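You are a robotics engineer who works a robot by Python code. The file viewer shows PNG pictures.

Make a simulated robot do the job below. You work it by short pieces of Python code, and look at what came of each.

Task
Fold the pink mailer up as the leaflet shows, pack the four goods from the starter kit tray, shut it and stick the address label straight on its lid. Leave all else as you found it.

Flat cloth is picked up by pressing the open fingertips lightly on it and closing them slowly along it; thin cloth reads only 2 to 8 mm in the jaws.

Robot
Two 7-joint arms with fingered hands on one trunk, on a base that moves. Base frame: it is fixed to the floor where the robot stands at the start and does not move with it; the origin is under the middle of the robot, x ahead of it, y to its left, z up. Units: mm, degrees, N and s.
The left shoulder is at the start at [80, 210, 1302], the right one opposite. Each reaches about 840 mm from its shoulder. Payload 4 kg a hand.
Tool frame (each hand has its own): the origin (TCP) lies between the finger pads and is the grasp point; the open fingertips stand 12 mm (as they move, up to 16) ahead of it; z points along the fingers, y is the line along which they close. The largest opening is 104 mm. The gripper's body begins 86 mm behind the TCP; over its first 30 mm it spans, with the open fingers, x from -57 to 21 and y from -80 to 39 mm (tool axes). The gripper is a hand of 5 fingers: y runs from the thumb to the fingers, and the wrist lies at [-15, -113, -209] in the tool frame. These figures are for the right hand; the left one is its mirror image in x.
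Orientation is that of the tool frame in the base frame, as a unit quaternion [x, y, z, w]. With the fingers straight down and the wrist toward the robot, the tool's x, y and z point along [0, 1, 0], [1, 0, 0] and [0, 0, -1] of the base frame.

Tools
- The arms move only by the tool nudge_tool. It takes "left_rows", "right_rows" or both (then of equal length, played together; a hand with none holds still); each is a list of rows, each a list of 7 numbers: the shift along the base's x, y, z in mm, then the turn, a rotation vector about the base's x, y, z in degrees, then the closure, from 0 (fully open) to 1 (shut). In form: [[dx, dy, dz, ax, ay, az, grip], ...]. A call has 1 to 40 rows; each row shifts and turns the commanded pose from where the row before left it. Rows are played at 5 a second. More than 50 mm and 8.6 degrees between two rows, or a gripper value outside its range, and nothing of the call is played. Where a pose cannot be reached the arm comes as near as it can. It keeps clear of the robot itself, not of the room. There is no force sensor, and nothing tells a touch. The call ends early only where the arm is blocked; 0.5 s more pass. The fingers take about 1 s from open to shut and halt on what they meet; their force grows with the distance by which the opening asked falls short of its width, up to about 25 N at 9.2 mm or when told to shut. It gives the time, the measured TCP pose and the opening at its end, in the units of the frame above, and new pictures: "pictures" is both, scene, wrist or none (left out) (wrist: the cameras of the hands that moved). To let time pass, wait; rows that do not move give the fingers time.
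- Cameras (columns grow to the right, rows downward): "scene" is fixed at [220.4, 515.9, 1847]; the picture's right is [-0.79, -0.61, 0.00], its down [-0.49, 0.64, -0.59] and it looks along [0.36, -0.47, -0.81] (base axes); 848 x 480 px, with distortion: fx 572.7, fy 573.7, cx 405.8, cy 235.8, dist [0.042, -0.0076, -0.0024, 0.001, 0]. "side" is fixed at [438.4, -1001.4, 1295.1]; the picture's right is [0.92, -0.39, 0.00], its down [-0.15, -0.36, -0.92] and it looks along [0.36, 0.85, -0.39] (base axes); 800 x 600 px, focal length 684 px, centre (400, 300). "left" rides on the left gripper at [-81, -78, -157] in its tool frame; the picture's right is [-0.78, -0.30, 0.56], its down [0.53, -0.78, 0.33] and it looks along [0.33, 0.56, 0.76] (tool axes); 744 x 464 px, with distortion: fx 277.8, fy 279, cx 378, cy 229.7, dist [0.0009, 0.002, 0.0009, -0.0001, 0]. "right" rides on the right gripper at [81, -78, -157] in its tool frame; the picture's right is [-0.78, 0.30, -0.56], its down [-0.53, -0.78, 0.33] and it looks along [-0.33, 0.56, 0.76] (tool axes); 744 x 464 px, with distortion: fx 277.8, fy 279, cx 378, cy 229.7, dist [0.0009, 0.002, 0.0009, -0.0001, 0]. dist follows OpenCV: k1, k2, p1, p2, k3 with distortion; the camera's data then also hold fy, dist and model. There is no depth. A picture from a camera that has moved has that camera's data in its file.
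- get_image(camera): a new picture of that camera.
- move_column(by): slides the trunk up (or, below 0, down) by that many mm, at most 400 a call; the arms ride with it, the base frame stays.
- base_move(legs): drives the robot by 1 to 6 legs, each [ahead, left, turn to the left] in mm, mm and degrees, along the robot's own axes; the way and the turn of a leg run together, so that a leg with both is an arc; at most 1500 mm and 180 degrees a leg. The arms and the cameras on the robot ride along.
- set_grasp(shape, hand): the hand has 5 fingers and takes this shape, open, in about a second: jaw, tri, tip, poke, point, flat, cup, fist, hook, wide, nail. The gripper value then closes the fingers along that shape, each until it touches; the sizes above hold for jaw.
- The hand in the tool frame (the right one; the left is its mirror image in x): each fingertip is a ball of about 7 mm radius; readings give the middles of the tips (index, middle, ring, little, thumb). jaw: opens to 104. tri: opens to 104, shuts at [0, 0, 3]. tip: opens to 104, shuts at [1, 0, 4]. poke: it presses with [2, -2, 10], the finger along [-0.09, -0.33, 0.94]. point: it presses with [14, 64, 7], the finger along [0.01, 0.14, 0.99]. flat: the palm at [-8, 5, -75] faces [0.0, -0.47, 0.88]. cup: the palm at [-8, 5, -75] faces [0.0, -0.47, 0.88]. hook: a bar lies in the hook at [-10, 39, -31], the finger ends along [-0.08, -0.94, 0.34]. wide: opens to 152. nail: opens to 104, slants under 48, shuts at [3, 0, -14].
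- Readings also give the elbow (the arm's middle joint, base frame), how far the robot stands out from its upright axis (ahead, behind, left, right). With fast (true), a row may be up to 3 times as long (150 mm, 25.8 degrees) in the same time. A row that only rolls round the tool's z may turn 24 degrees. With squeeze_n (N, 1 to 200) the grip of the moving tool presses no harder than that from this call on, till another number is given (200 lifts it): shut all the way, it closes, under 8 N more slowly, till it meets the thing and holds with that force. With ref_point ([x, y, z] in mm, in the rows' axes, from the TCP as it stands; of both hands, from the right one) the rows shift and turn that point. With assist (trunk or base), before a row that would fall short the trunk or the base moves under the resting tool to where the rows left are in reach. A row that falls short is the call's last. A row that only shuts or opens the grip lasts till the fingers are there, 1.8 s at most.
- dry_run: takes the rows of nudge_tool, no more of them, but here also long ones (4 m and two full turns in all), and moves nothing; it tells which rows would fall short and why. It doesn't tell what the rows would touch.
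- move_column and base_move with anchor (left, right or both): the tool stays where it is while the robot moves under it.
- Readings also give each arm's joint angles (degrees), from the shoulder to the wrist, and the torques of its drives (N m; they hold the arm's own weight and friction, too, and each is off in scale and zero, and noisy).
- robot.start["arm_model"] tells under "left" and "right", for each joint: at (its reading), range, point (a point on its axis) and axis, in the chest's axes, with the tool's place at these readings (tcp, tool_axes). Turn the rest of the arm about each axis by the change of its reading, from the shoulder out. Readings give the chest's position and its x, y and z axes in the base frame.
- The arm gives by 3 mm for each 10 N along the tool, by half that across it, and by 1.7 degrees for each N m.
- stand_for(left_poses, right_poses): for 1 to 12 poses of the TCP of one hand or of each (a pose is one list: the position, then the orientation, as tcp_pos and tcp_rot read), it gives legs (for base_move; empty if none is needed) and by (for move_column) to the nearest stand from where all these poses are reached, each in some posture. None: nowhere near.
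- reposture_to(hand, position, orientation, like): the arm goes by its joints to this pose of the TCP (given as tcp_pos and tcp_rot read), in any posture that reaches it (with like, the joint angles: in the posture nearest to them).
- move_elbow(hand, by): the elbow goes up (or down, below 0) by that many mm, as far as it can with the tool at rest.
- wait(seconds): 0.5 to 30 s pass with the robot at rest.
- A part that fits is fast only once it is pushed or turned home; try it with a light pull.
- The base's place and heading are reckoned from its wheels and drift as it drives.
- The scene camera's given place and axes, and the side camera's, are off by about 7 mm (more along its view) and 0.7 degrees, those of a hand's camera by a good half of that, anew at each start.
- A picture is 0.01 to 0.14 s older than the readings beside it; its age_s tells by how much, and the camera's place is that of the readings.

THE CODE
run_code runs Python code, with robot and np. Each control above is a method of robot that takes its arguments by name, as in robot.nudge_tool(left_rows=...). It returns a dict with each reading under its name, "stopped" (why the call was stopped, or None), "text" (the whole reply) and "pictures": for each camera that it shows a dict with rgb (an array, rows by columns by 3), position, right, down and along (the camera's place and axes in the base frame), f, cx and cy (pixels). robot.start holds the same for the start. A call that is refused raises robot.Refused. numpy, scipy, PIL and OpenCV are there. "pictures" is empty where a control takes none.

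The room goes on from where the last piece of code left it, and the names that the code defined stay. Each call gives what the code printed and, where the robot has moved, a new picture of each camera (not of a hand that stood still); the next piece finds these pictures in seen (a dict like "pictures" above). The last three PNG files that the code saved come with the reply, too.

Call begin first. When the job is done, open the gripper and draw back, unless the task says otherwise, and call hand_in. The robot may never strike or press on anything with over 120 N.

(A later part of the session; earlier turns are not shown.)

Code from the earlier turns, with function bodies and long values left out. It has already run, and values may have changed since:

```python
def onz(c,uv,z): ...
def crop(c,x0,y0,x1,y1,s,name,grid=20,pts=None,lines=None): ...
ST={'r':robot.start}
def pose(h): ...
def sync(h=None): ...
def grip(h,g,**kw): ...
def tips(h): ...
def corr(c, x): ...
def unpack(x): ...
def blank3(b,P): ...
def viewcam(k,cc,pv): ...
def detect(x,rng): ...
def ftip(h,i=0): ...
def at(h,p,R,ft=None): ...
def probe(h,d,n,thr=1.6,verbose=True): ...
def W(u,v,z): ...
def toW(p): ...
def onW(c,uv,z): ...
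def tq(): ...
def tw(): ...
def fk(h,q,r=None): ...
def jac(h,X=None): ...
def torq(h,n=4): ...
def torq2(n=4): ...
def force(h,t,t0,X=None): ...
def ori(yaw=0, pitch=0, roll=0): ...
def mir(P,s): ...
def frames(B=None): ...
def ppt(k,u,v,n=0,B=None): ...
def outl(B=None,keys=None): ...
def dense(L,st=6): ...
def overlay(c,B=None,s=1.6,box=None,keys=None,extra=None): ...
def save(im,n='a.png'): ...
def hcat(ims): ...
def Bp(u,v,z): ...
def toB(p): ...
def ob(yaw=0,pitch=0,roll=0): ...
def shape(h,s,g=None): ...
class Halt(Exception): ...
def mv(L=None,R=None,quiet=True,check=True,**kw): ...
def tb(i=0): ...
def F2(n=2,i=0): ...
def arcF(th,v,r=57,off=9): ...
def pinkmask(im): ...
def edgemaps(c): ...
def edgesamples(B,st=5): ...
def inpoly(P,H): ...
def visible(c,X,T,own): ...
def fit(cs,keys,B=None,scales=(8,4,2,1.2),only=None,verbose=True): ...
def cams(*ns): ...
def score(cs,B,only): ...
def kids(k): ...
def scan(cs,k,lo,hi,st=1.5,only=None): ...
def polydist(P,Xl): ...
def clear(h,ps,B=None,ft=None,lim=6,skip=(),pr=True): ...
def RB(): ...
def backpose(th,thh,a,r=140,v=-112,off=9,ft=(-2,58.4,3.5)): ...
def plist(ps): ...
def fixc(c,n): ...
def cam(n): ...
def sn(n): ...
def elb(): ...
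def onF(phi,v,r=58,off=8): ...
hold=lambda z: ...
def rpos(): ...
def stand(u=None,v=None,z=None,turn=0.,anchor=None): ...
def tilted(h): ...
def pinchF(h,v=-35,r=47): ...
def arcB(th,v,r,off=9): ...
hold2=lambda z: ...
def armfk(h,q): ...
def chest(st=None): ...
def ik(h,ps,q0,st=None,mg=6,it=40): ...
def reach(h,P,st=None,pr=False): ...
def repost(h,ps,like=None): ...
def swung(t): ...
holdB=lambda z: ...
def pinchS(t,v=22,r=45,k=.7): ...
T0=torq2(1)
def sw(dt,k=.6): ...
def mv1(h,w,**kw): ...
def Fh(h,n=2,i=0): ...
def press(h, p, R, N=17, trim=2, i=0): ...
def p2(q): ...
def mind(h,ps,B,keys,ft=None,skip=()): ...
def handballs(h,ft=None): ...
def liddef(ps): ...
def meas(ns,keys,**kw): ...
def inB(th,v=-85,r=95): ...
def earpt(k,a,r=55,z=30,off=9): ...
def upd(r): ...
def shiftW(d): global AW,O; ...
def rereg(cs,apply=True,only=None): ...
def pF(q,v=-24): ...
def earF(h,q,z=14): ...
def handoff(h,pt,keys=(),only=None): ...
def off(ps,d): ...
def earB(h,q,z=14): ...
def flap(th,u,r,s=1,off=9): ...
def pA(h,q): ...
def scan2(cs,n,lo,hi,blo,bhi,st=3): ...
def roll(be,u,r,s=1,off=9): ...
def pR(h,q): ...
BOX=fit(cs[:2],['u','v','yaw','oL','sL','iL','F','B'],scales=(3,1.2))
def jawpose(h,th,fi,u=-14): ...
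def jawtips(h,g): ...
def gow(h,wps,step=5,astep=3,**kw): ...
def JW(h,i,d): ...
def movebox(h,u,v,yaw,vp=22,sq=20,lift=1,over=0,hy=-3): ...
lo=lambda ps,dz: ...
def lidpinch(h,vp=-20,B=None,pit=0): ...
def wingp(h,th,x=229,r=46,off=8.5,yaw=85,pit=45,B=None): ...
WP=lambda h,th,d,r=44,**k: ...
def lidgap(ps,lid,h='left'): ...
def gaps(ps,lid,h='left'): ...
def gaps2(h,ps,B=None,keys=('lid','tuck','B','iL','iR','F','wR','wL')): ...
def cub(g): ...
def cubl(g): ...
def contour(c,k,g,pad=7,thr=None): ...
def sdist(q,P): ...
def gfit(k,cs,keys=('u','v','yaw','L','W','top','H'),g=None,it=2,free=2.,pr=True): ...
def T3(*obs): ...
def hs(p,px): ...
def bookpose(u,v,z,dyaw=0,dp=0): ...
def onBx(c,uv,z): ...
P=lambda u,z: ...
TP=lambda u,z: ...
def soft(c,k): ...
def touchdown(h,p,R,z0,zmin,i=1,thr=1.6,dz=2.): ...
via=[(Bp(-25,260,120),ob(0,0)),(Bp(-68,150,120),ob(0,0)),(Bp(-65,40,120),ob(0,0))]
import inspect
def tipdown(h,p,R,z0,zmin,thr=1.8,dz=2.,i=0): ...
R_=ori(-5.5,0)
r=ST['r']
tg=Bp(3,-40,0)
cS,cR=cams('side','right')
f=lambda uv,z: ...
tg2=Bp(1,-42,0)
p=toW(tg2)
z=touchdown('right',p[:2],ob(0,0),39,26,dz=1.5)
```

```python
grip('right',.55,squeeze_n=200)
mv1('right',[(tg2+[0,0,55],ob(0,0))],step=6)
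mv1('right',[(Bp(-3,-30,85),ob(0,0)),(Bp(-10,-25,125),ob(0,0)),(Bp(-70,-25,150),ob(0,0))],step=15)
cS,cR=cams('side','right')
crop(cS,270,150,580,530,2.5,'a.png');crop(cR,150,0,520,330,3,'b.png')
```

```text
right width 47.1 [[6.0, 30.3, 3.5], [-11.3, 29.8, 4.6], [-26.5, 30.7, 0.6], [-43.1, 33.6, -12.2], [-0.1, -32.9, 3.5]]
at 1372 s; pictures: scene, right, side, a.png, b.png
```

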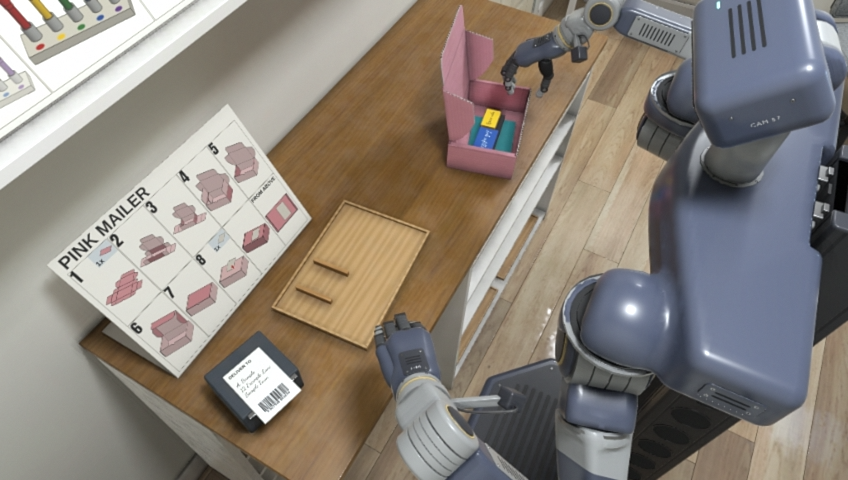

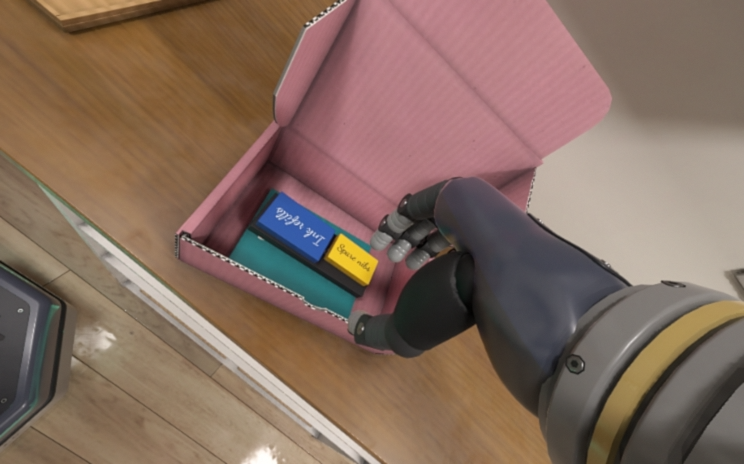

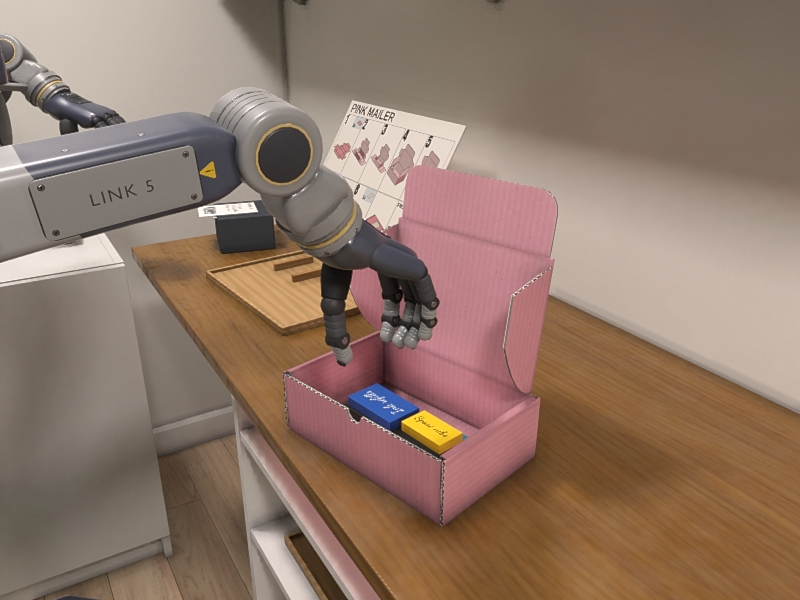

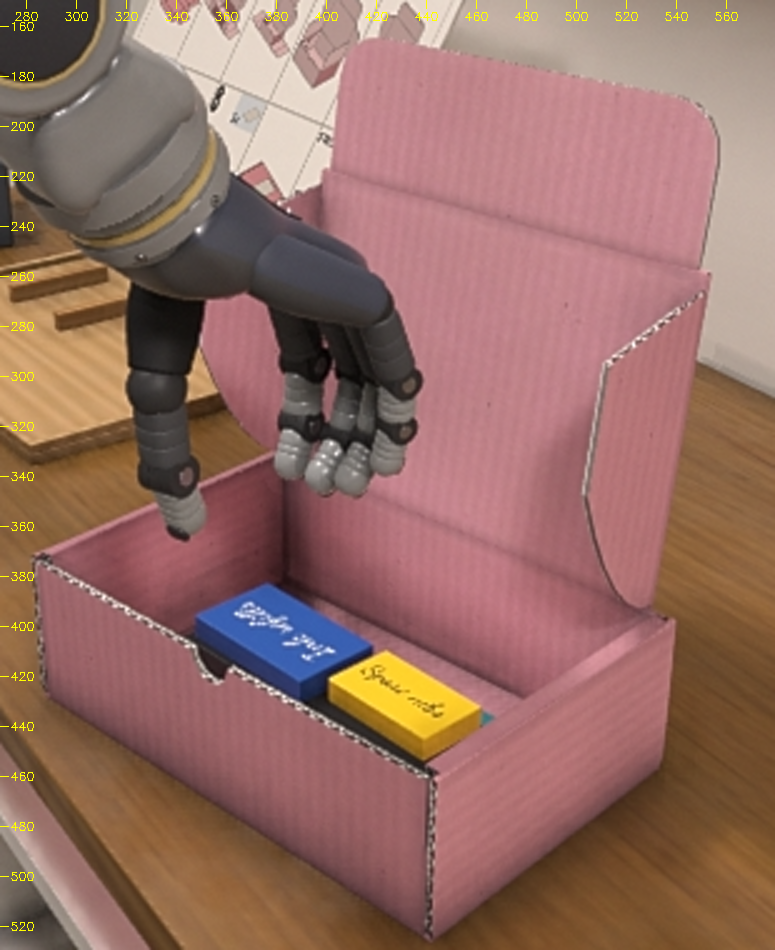

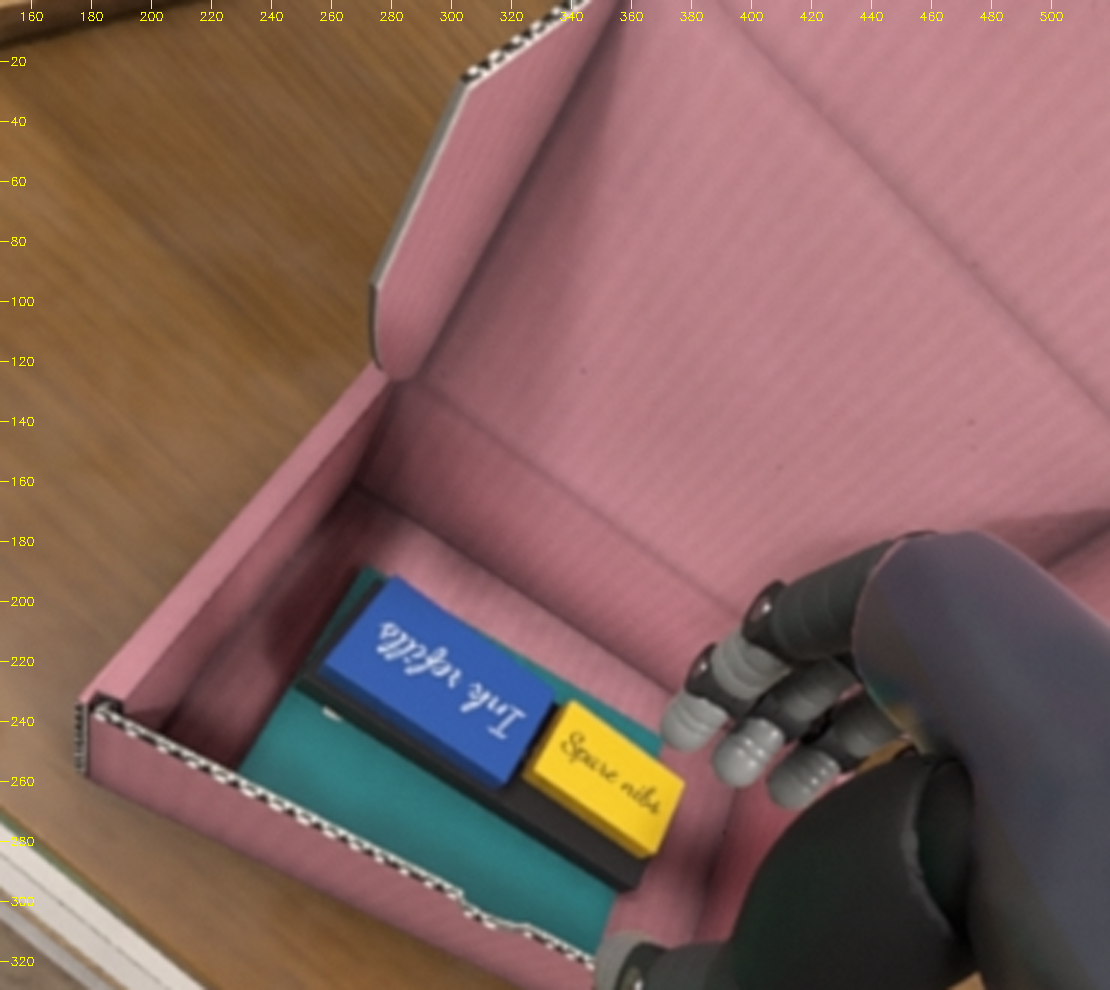

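```python
mv1('right',(W(-170,20,190),ori(10,10)),step=25)
print(rpos())
stand(u=-560,v=0,z=398,turn=-2)
elb();print(toW(pose('left')[0]),toW(pose('right')[0]))
```

```text
(np.float64(-505.55229634819636), np.float64(377.22236374897676), np.float64(356.0), np.float64(2.3437306972222203))
stand [-570.4   -1.   397.8   -0.2]
elbows W [-567.9  416.1  198.6] [-561.3 -400.8  175.9] q [106.  50. -58. 125. 106. -95. -35.] [106.  45. -50. 130.  75. -97.  -9.]
[-264.9  274.9  240.6] [-243.6 -368.3  234.3]
at 1379 s; pictures: scene, right, left, side
```

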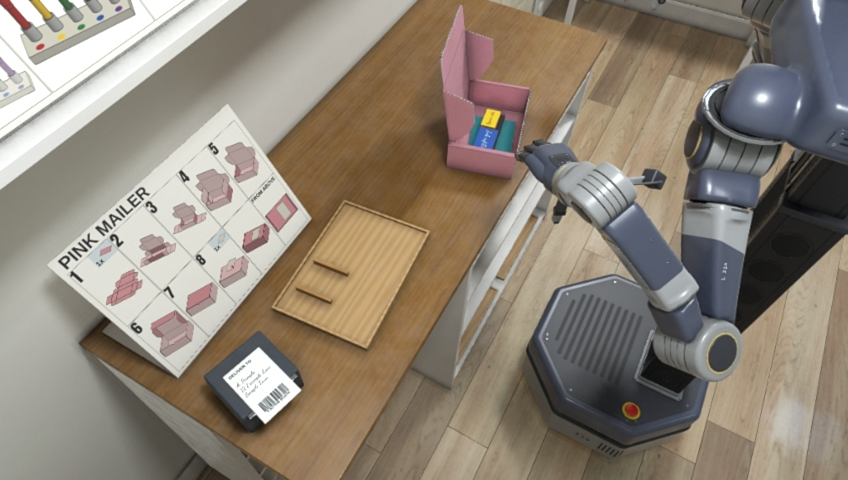

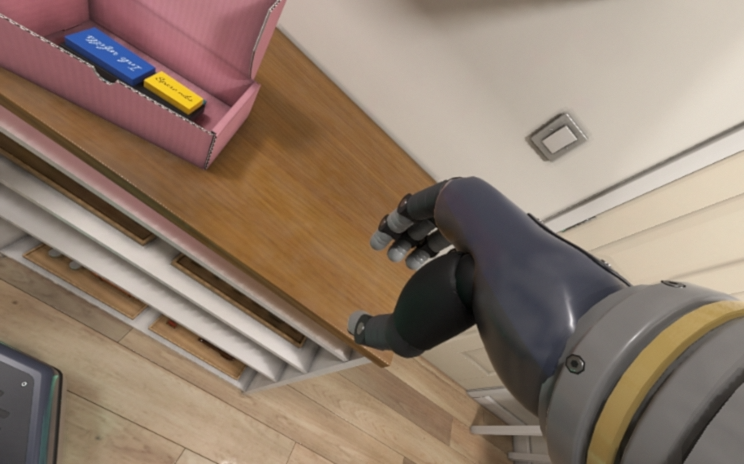

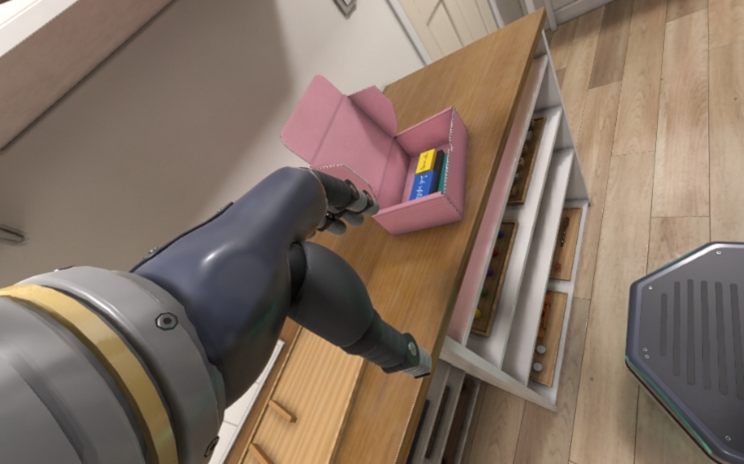

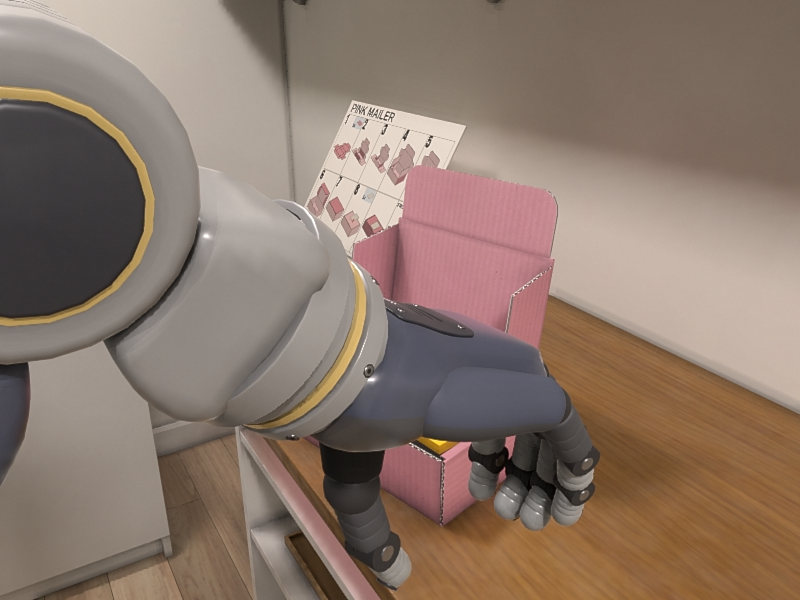

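```python
mv(L=[(W(-150,200,170),ori(-35,15))],R=[(W(-170,-110,170),ori(20,15))],step=30)
cL,cR,cS,cC=cams('left','right','side','scene')
rereg([cL,cR],apply=False)
save(hcat([overlay(cL,s=1.3),overlay(cR,s=1.3)]),'a.png') if 0 else None
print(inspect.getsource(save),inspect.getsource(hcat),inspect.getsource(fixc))
```

```text
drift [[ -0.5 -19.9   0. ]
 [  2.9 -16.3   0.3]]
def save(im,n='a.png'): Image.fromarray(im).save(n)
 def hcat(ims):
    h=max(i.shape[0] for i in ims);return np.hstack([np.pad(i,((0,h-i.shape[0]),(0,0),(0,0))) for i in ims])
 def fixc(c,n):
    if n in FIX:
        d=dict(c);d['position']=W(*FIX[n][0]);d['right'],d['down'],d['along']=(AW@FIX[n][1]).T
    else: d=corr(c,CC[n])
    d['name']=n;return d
at 1385 s; pictures: scene, right, left, side
```

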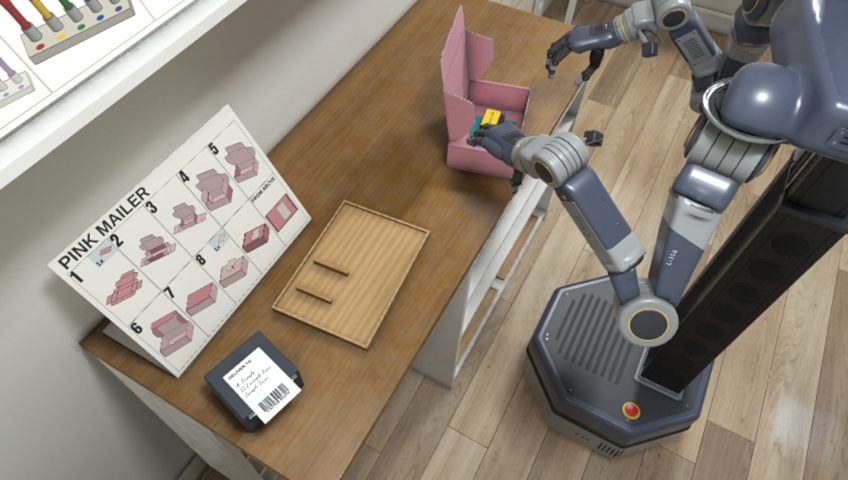

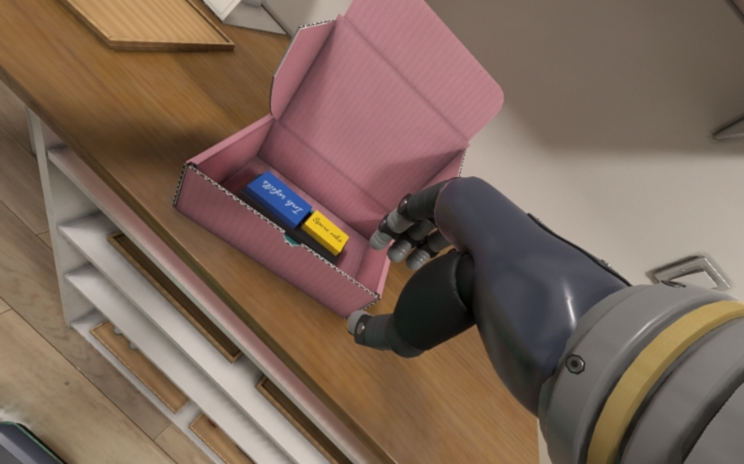

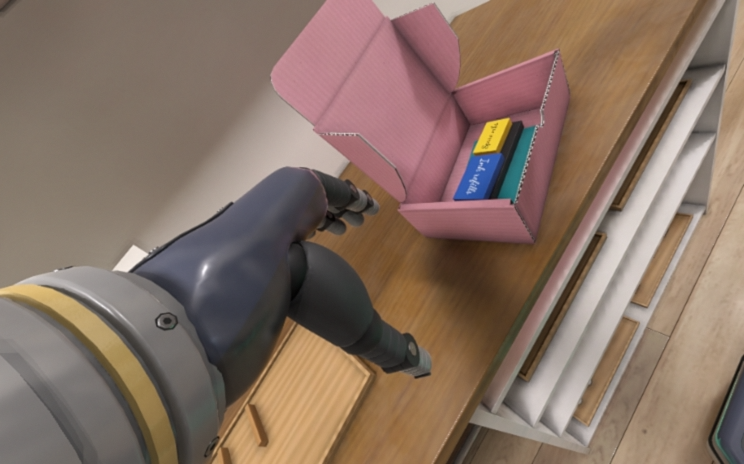

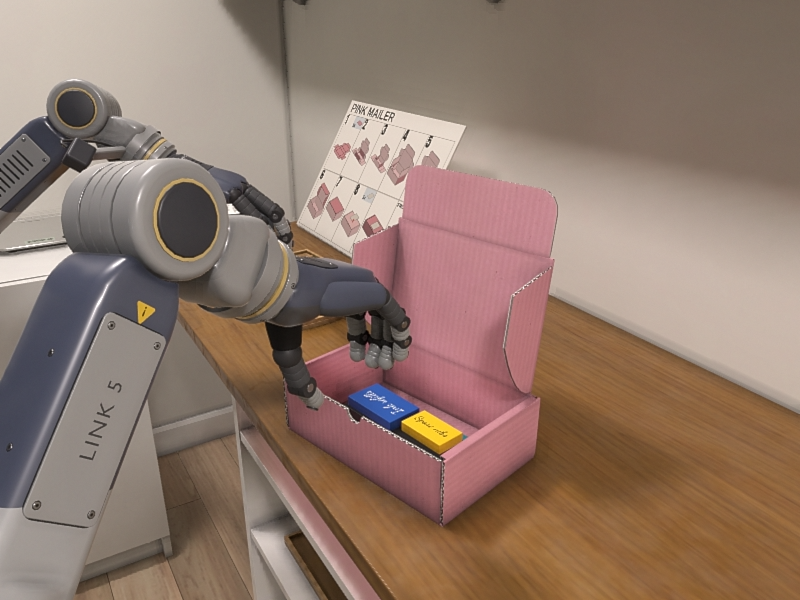

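```python
shiftW([1.2,-18.1,0.15]);sync()
cL,cR,cS,cC=cams('left','right','side','scene')
for c in (cL,cR,cS,cC): fit([c],['u','v','yaw','z'] if c['name'] in('left','right') else ['u','v','yaw'],scales=(6,3,1.2))
BOX.update(fit([cL,cR,cS,cC],['lid','tuck','wL','wR'],scales=(4,2,1.2)))
save(overlay(cL,s=2.2,box=(240,0,600,270)),'a.png');save(overlay(cR,s=2.2,box=(150,0,530,330)),'b.png');print(rpos())
```

```text
{'u': -49.7, 'v': -4.7, 'yaw': 13.9, 'z': 1.1} med 0.89 [640]
{'u': -45.8, 'v': -1.0, 'yaw': 14.1, 'z': -0.1} med 0.48 [502]
{'u': -48.8, 'v': -4.5, 'yaw': 14.6} med 0.93 [578]
{'u': -48.0, 'v': 3.2, 'yaw': 14.2} med 0.79 [590]
{'lid': -8.7, 'tuck': -4.2, 'wL': 82.8, 'wR': 92.2} med 0.98 [640, 501, 582, 577]
(np.float64(-571.6996563401707), np.float64(18.299527019679683), np.float64(397.59999999999985), np.float64(-0.3062693027777783))
at 1387 s; pictures: a.png, b.png
```

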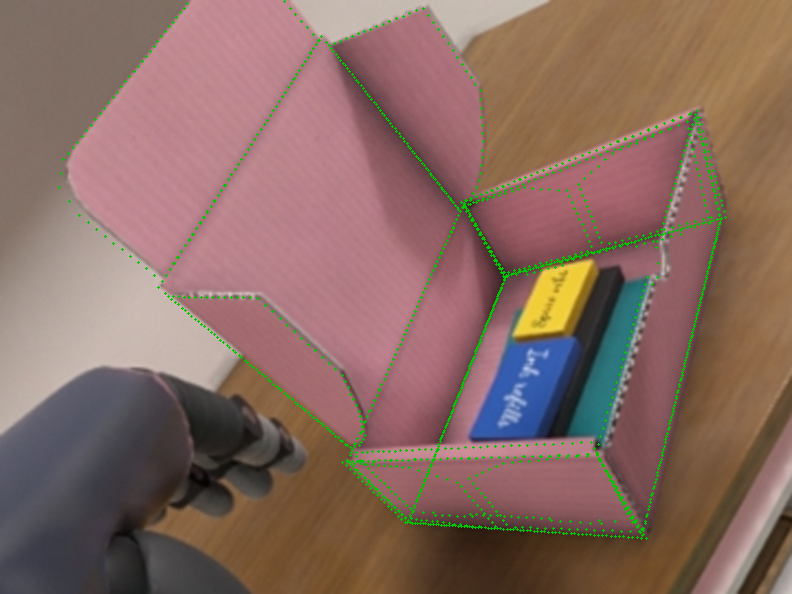

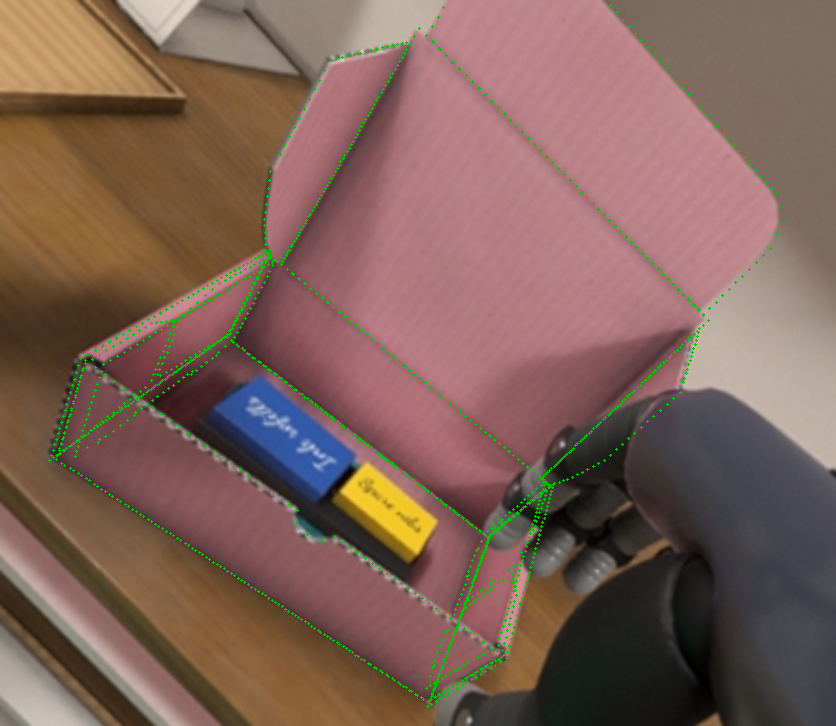

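```python
shape('left','point');grip('right',.6)
def hold(dz=0,du=0,vp=38,pit=12): 
    p=at('right',ppt('F',-72.5-53,vp,-1),ob(0,pit),(0,-2,0));return (p[0]+RB()@np.array([du,0,dz]),p[1])
def lidp(l,x=None,v=82,yaw=-88,pit=None,o=8.5,B=None):
    x=np.interp(l,[-10,30,90],[266,258,236]) if x is None else x
    pit=np.interp(l,[-10,40,90],[45,38,25]) if pit is None else pit
    return at('left',ppt('lid',x,v,-o,B={**(B or BOX),'lid':l}),ob(yaw,pit))
for l in (35,40,45,50):
    B={**BOX,'lid':l,'tuck':0,'wL':90}
    print(l,[clear('right',hold(dz,du),B,lim=12,pr=False) for dz,du in[(0,0),(32,-5),(35,-60)]])
for l in (-9,10,30,50,70,89):
    B={**BOX,'lid':l,'tuck':0,'wL':90};print(l,clear('left',lidp(l),B,lim=8,pr=False))
reach('left',[lidp(l) for l in(-9,40,89)],pr=True)
reach('left',[WP('left',t,np.zeros(3),x=212) for t in(70,105)],pr=True)
```

```text
left point 95.7 [[-14.6, 61.8, 0.0], [10.0, -6.7, -57.1], [25.2, -9.9, -62.2], [37.7, -9.7, -66.9], [-18.2, 29.8, -27.6]]
right width 41.6 [[5.9, 27.1, 3.8], [-10.7, 28.2, 4.6], [-27.0, 29.5, 0.8], [-42.9, 30.5, -12.4], [-0.1, -28.0, 3.4]]
35 ['', '', '']
40 ['', '', '']
45 ['', '', '']
50 ['', 'lid/middleP:8 lid/ringP:11 tuck/middleP:2 tuck/palm:3 tuck/indexP:3 tuck/ringP:4 tuck/littleP:5', '']
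-9 lid/indexM:-3 tuck/indexM:-2 wL/indexM:-1
10 lid/indexD:0 tuck/indexM:4 wL/indexM:4
30 lid/indexD:0
50 lid/indexD:0
70 lid/indexD:0
89 lid/indexD:0
left pen 0 [ 40.  56. -62.  50. 130. -71. -91.] [-317.  396.  222.]
left pen 0 [ 58.  46. -73.  78. 115. -65. -78.] [-395.  416.  185.]
left pen 0 [ 62.  44. -81.  82. 101. -62. -73.] [-411.  417.  180.]
left pen 0 [ 62.  45. -75.  68. 127. -65. -92.] [-411.  419.  182.]
left pen 0 [ 54.  47. -71.  63. 127. -69. -93.] [-380.  409.  187.]
at 1392 s; pictures: scene, right, side
```

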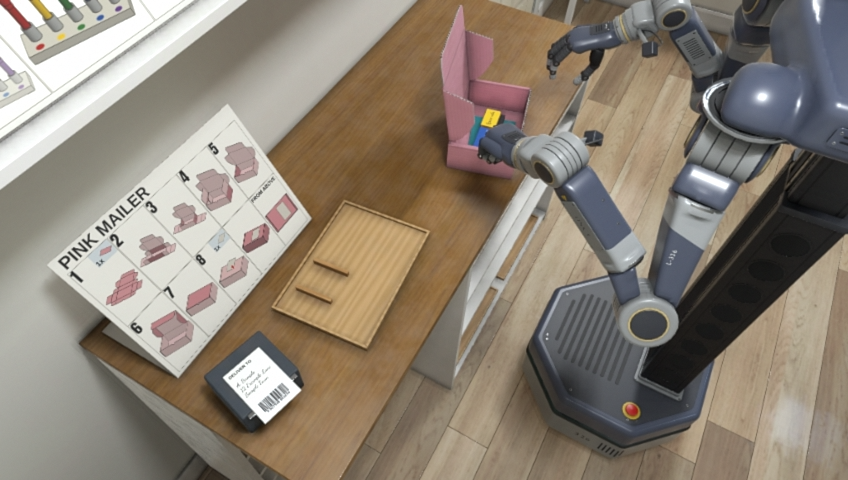

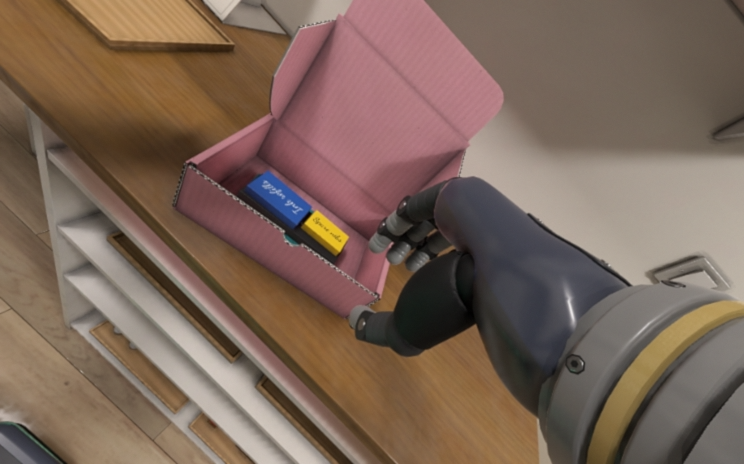

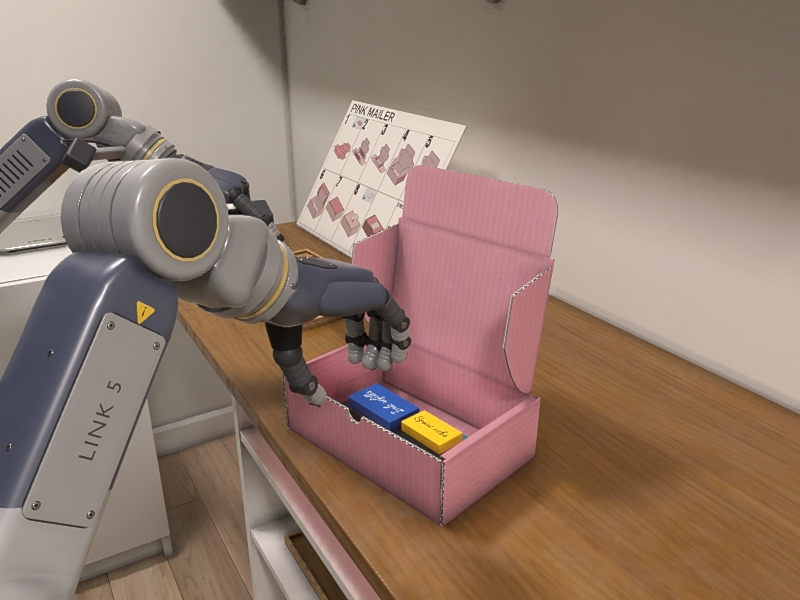

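```python
mv1('left',(W(-110,260,190),ori(-50,30)),step=30)
mv1('right',[hold(70,-10),hold(40)],step=30)
dR=handoff('right',(-72.5,38))
H=lambda *a,**k: off(hold(*a,**k),dR)
mv1('right',H(0),step=10)
grip('right',1,squeeze_n=18)
BOX['u']+=20
mv1('right',H(0),step=3)
cL,cR,cS,cC=cams('left','right','side','scene')
BOX.update(fit([cL,cR,cS],['u','v','yaw','lid','tuck','wL','wR'],scales=(6,3,1.2)))
```

```text
{'u': -46.7, 'v': 4.1, 'yaw': 14.5, 'z': -1.5} med 0.93 [452]
offset right [ 2.6  5.9 -2.5]
right width 1.7 [[12.4, 1.1, 3.0], [-10.1, 2.0, 1.3], [-27.2, 0.1, 0.6], [-41.6, 1.1, -12.9], [2.1, -11.4, 1.5]]
{'u': -26.1, 'v': -7.1, 'yaw': 9.8, 'lid': -8.2, 'tuck': -10.0, 'wL': 82.4, 'wR': 93.3} med 0.99 [580, 375, 585]
at 1401 s; pictures: scene, right, left, side
```

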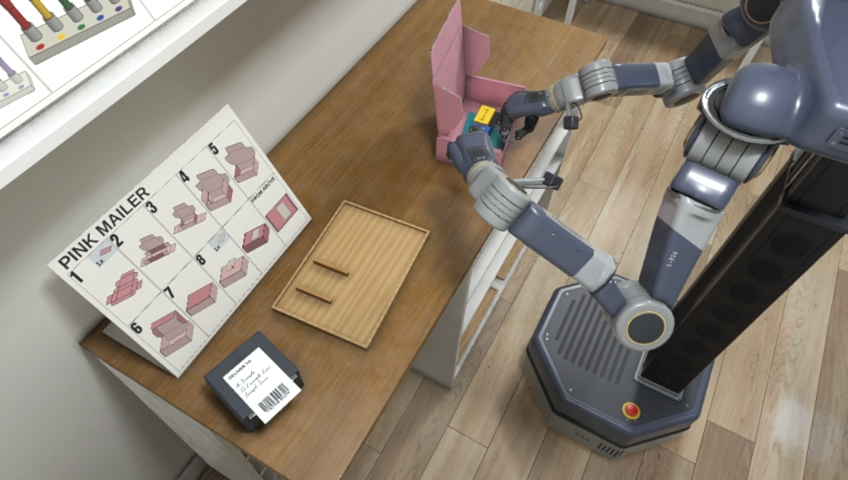

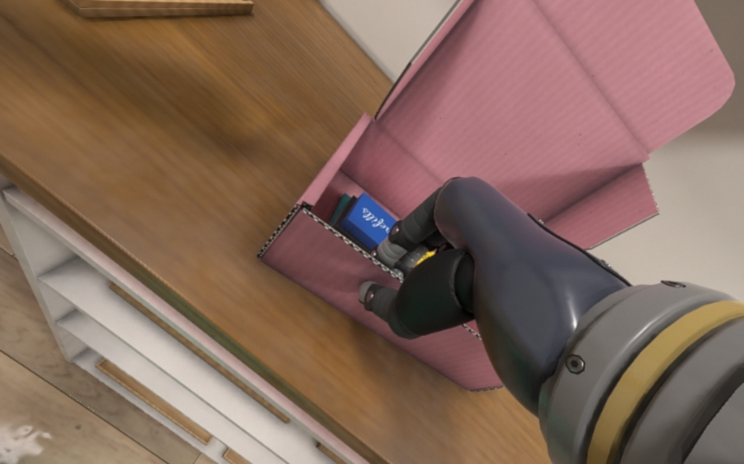

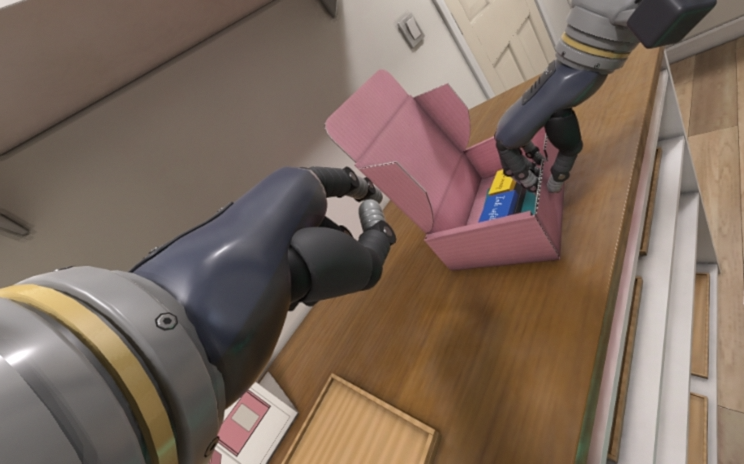

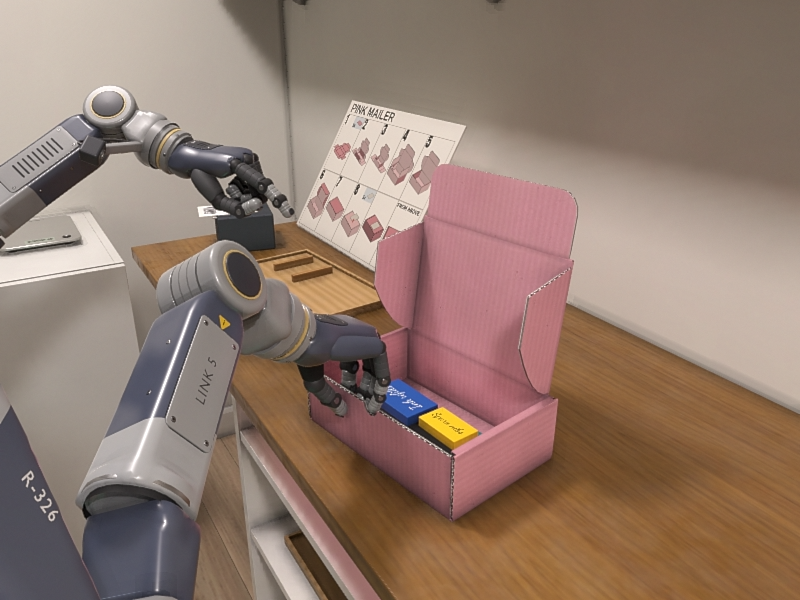

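```python
BOX['tuck']=-3
p0=WP('left',60,np.zeros(3),x=212)
mv1('left',[(p0[0]+RB()@np.array([-10,40,20]),p0[1]),p0],step=25)
dL=handoff('left',(60,104),keys=['lid','wL'])
T0['left']=torq('left',2)
mv1('left',[WP('left',t,dL,x=212) for t in (75,85,95)],step=4);print(Fh('left'))
cL,cR,cS=cams('left','right','side');B1=fit([cL,cR,cS],['u','v','yaw','lid','wL'],B={**BOX,'wL':93},scales=(6,3,1.2))
save(overlay(cR,B1,s=2,box=(230,0,600,300)),'a.png')
```

```text
{'u': -23.9, 'v': -7.6, 'yaw': 10.1, 'z': 0.9, 'lid': -6.4, 'wL': 78.1} med 0.94 [558]
offset left [ 1.5 -0.6 -0.1]
[ 0.  -0.2  0.2]
{'u': -25.7, 'v': -7.7, 'yaw': 9.5, 'lid': -7.3, 'wL': 94.2} med 1.04 [533, 331, 584]
at 1407 s; pictures: scene, left, side, a.png
```

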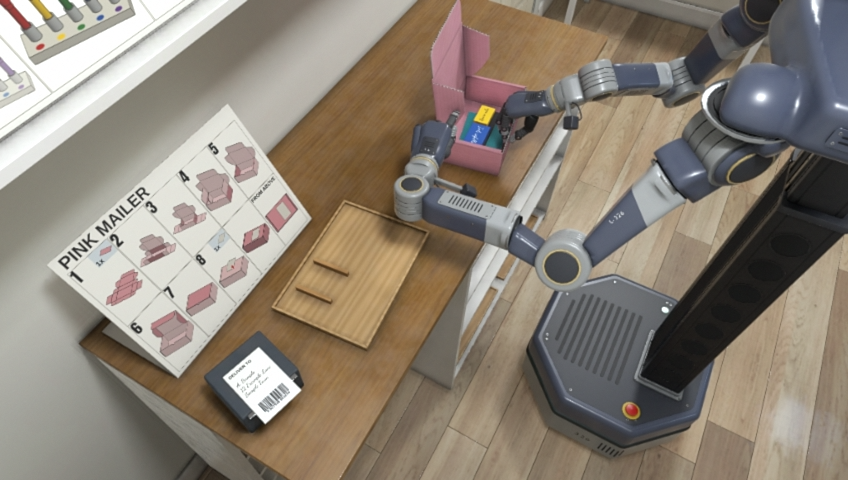

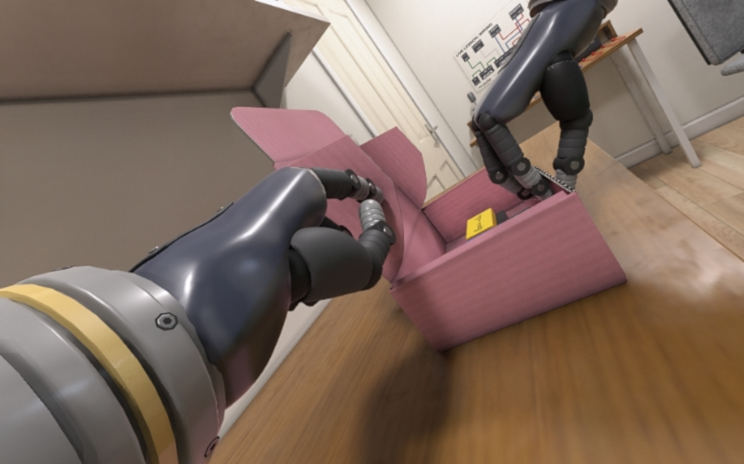

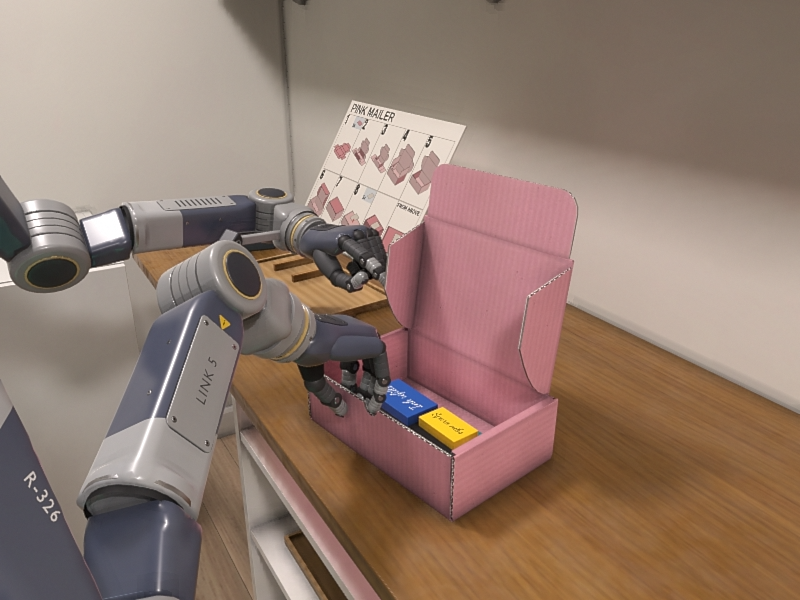

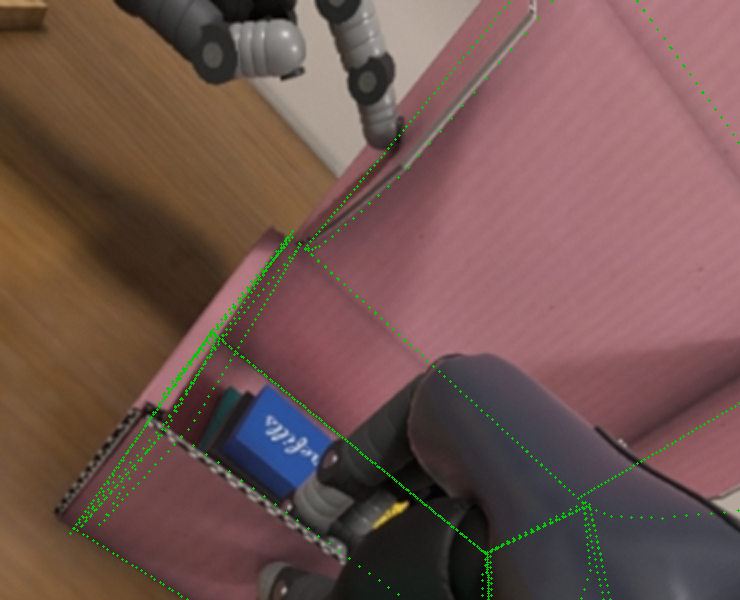

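```python
mv1('left',[WP('left',t,dL,x=212) for t in (103,111)],step=4);print(Fh('left'))
mv1('left',[WP('left',t,dL,x=212) for t in (100,90,75,60)],step=5)
cL,cR,cS=cams('left','right','side');B1=fit([cL,cR,cS],['u','v','yaw','lid','wL','wR'],B={**BOX,'wL':93},scales=(6,3,1.2))
B2=fit([cS],['u','v','yaw','lid','wL','wR'],B=B1,scales=(3,1.2));B3=fit([cR],['u','v','yaw','z','lid','wL'],B=B1,scales=(6,3,1.2))
save(overlay(cR,B3,s=2,box=(230,0,600,300)),'a.png');crop(cR,330,40,480,190,6,'b.png')
```

```text
[-0.   0.1  0.2]
{'u': -26.2, 'v': -8.0, 'yaw': 9.6, 'lid': -7.4, 'wL': 87.8, 'wR': 93.2} med 1.03 [555, 336, 589]
{'u': -26.6, 'v': -8.7, 'yaw': 9.5, 'lid': -7.2, 'wL': 94.6, 'wR': 93.1} med 0.66 [593]
{'u': -24.2, 'v': 0.8, 'yaw': 9.7, 'z': -4.0, 'lid': -7.5, 'wL': 92.6} med 0.77 [390]
at 1412 s; pictures: scene, left, side, a.png, b.png
```

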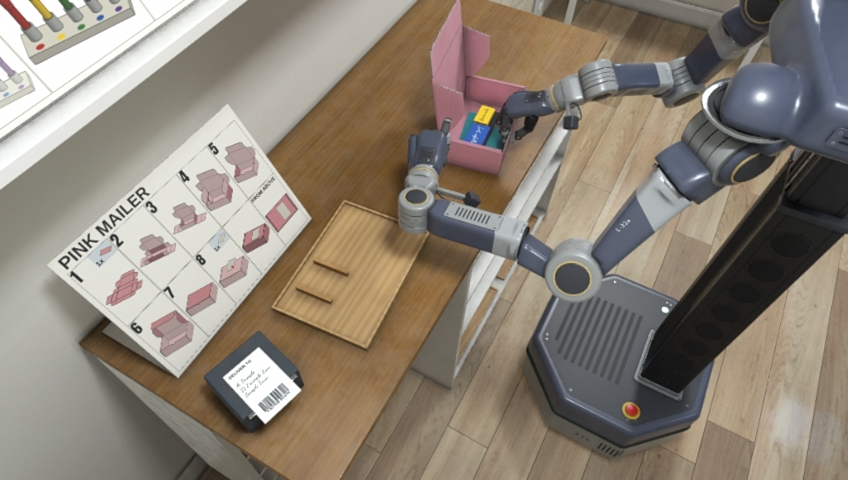

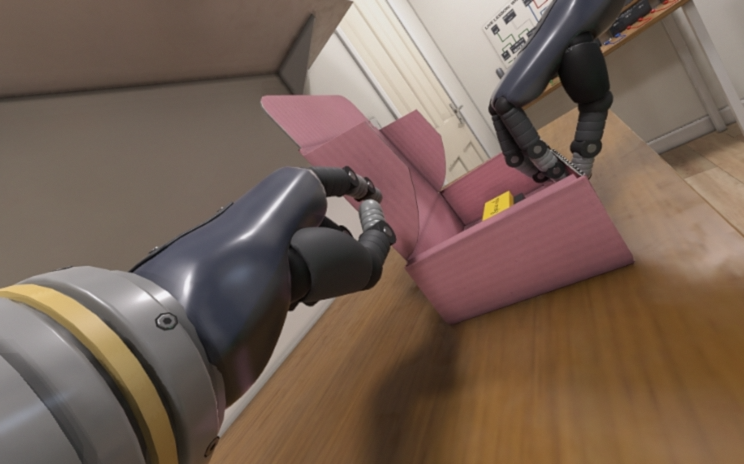

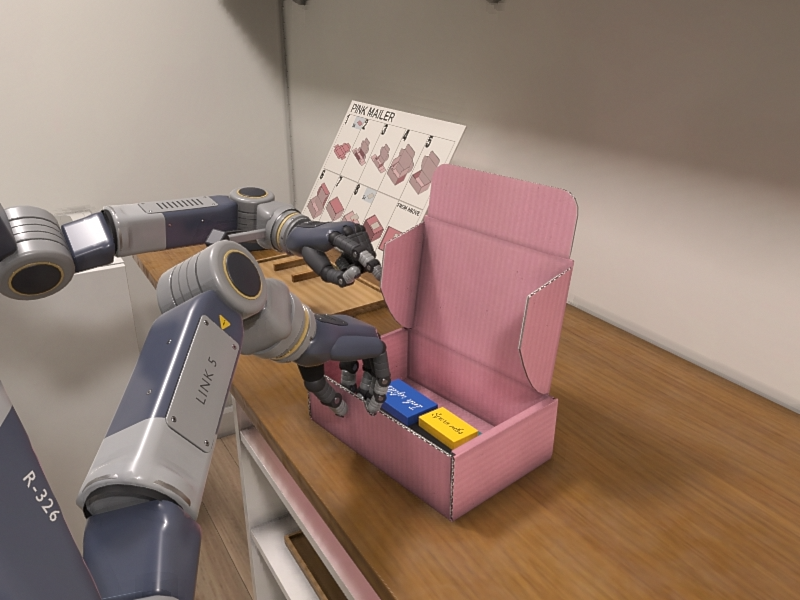

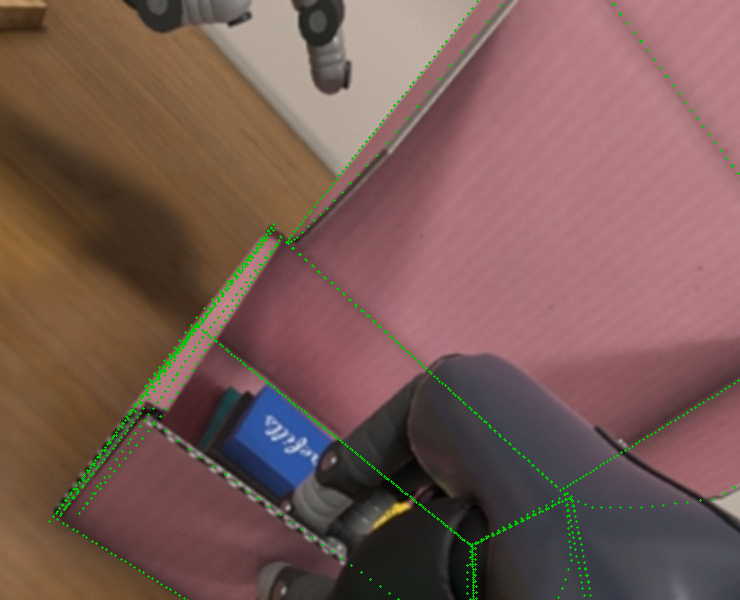

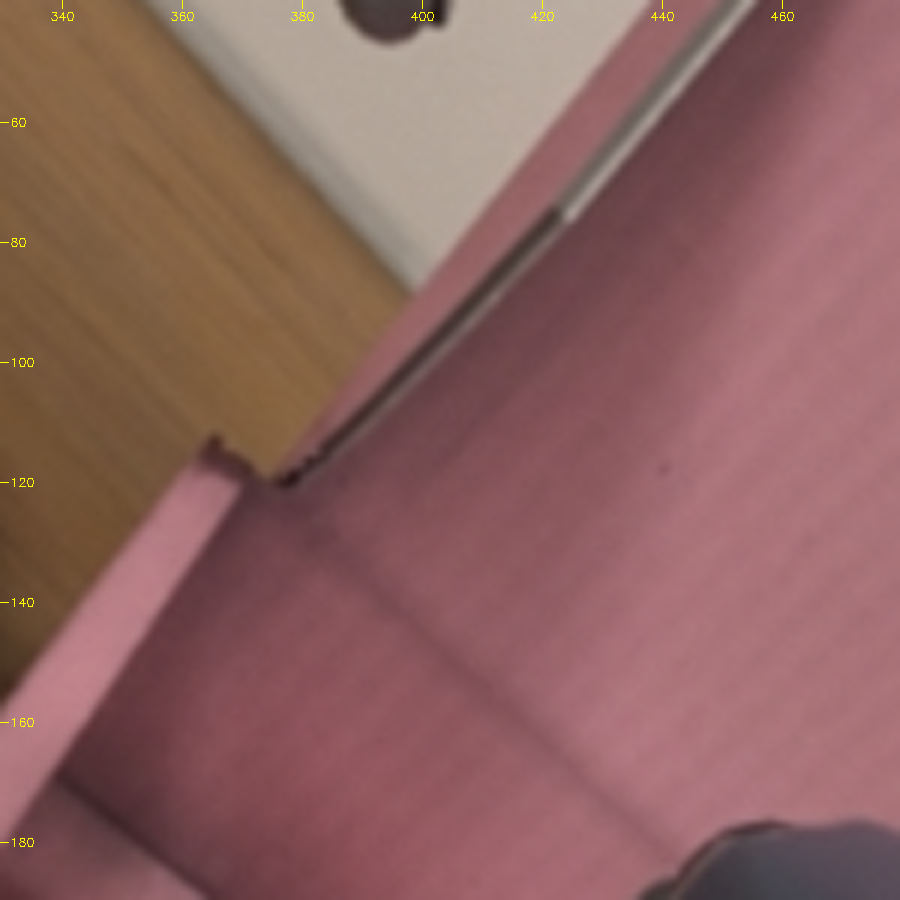

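```python
BOX.update(u=-25.5,v=-8,yaw=9.7,lid=-7.3,wL=93,wR=93)
LP=lambda *a,**k: off(lidp(*a,**k),dL)
w=[LP(-7.3,v=170,o=-20),LP(-7.3,v=150,o=28),LP(-7.3,v=82,o=28),LP(-7.3,o=15)]
for p in w: clear('left',p,BOX,lim=8)
mv1('left',w,step=15)
T0['left']=torq('left',2);T0['right']=torq('right',1)
for l in (0,10,20):
    mv1('left',[LP(a) for a in (l-6,l-3,l)],step=4);print(l,Fh('left',1),Fh('right',1))
cL,cR,cS=cams('left','right','side');B1=fit([cS],['u','v','yaw','lid','wL','wR','tuck'],B={**BOX,'lid':19},scales=(6,3,1.2))
save(overlay(cS,B1,s=2,box=(290,130,600,530)),'a.png')
```

```text
left clear
left clear
left clear
left lid/indexM:5 tuck/indexM:6 wL/indexM:7
0 [-0.1 -0.1  0.3] [ 0.1 -0.1 -0.3]
10 [-0.1 -0.  -0.6] [ 0.6 -0.1 -0.1]
20 [-0.4 -0.7 -1. ] [ 1.3  0.2 -0.4]
{'u': -27.1, 'v': -8.3, 'yaw': 9.8, 'lid': 20.1, 'wL': 91.4, 'wR': 90.6, 'tuck': 0.7} med 0.60 [588]
at 1425 s; pictures: scene, left, side, a.png
```

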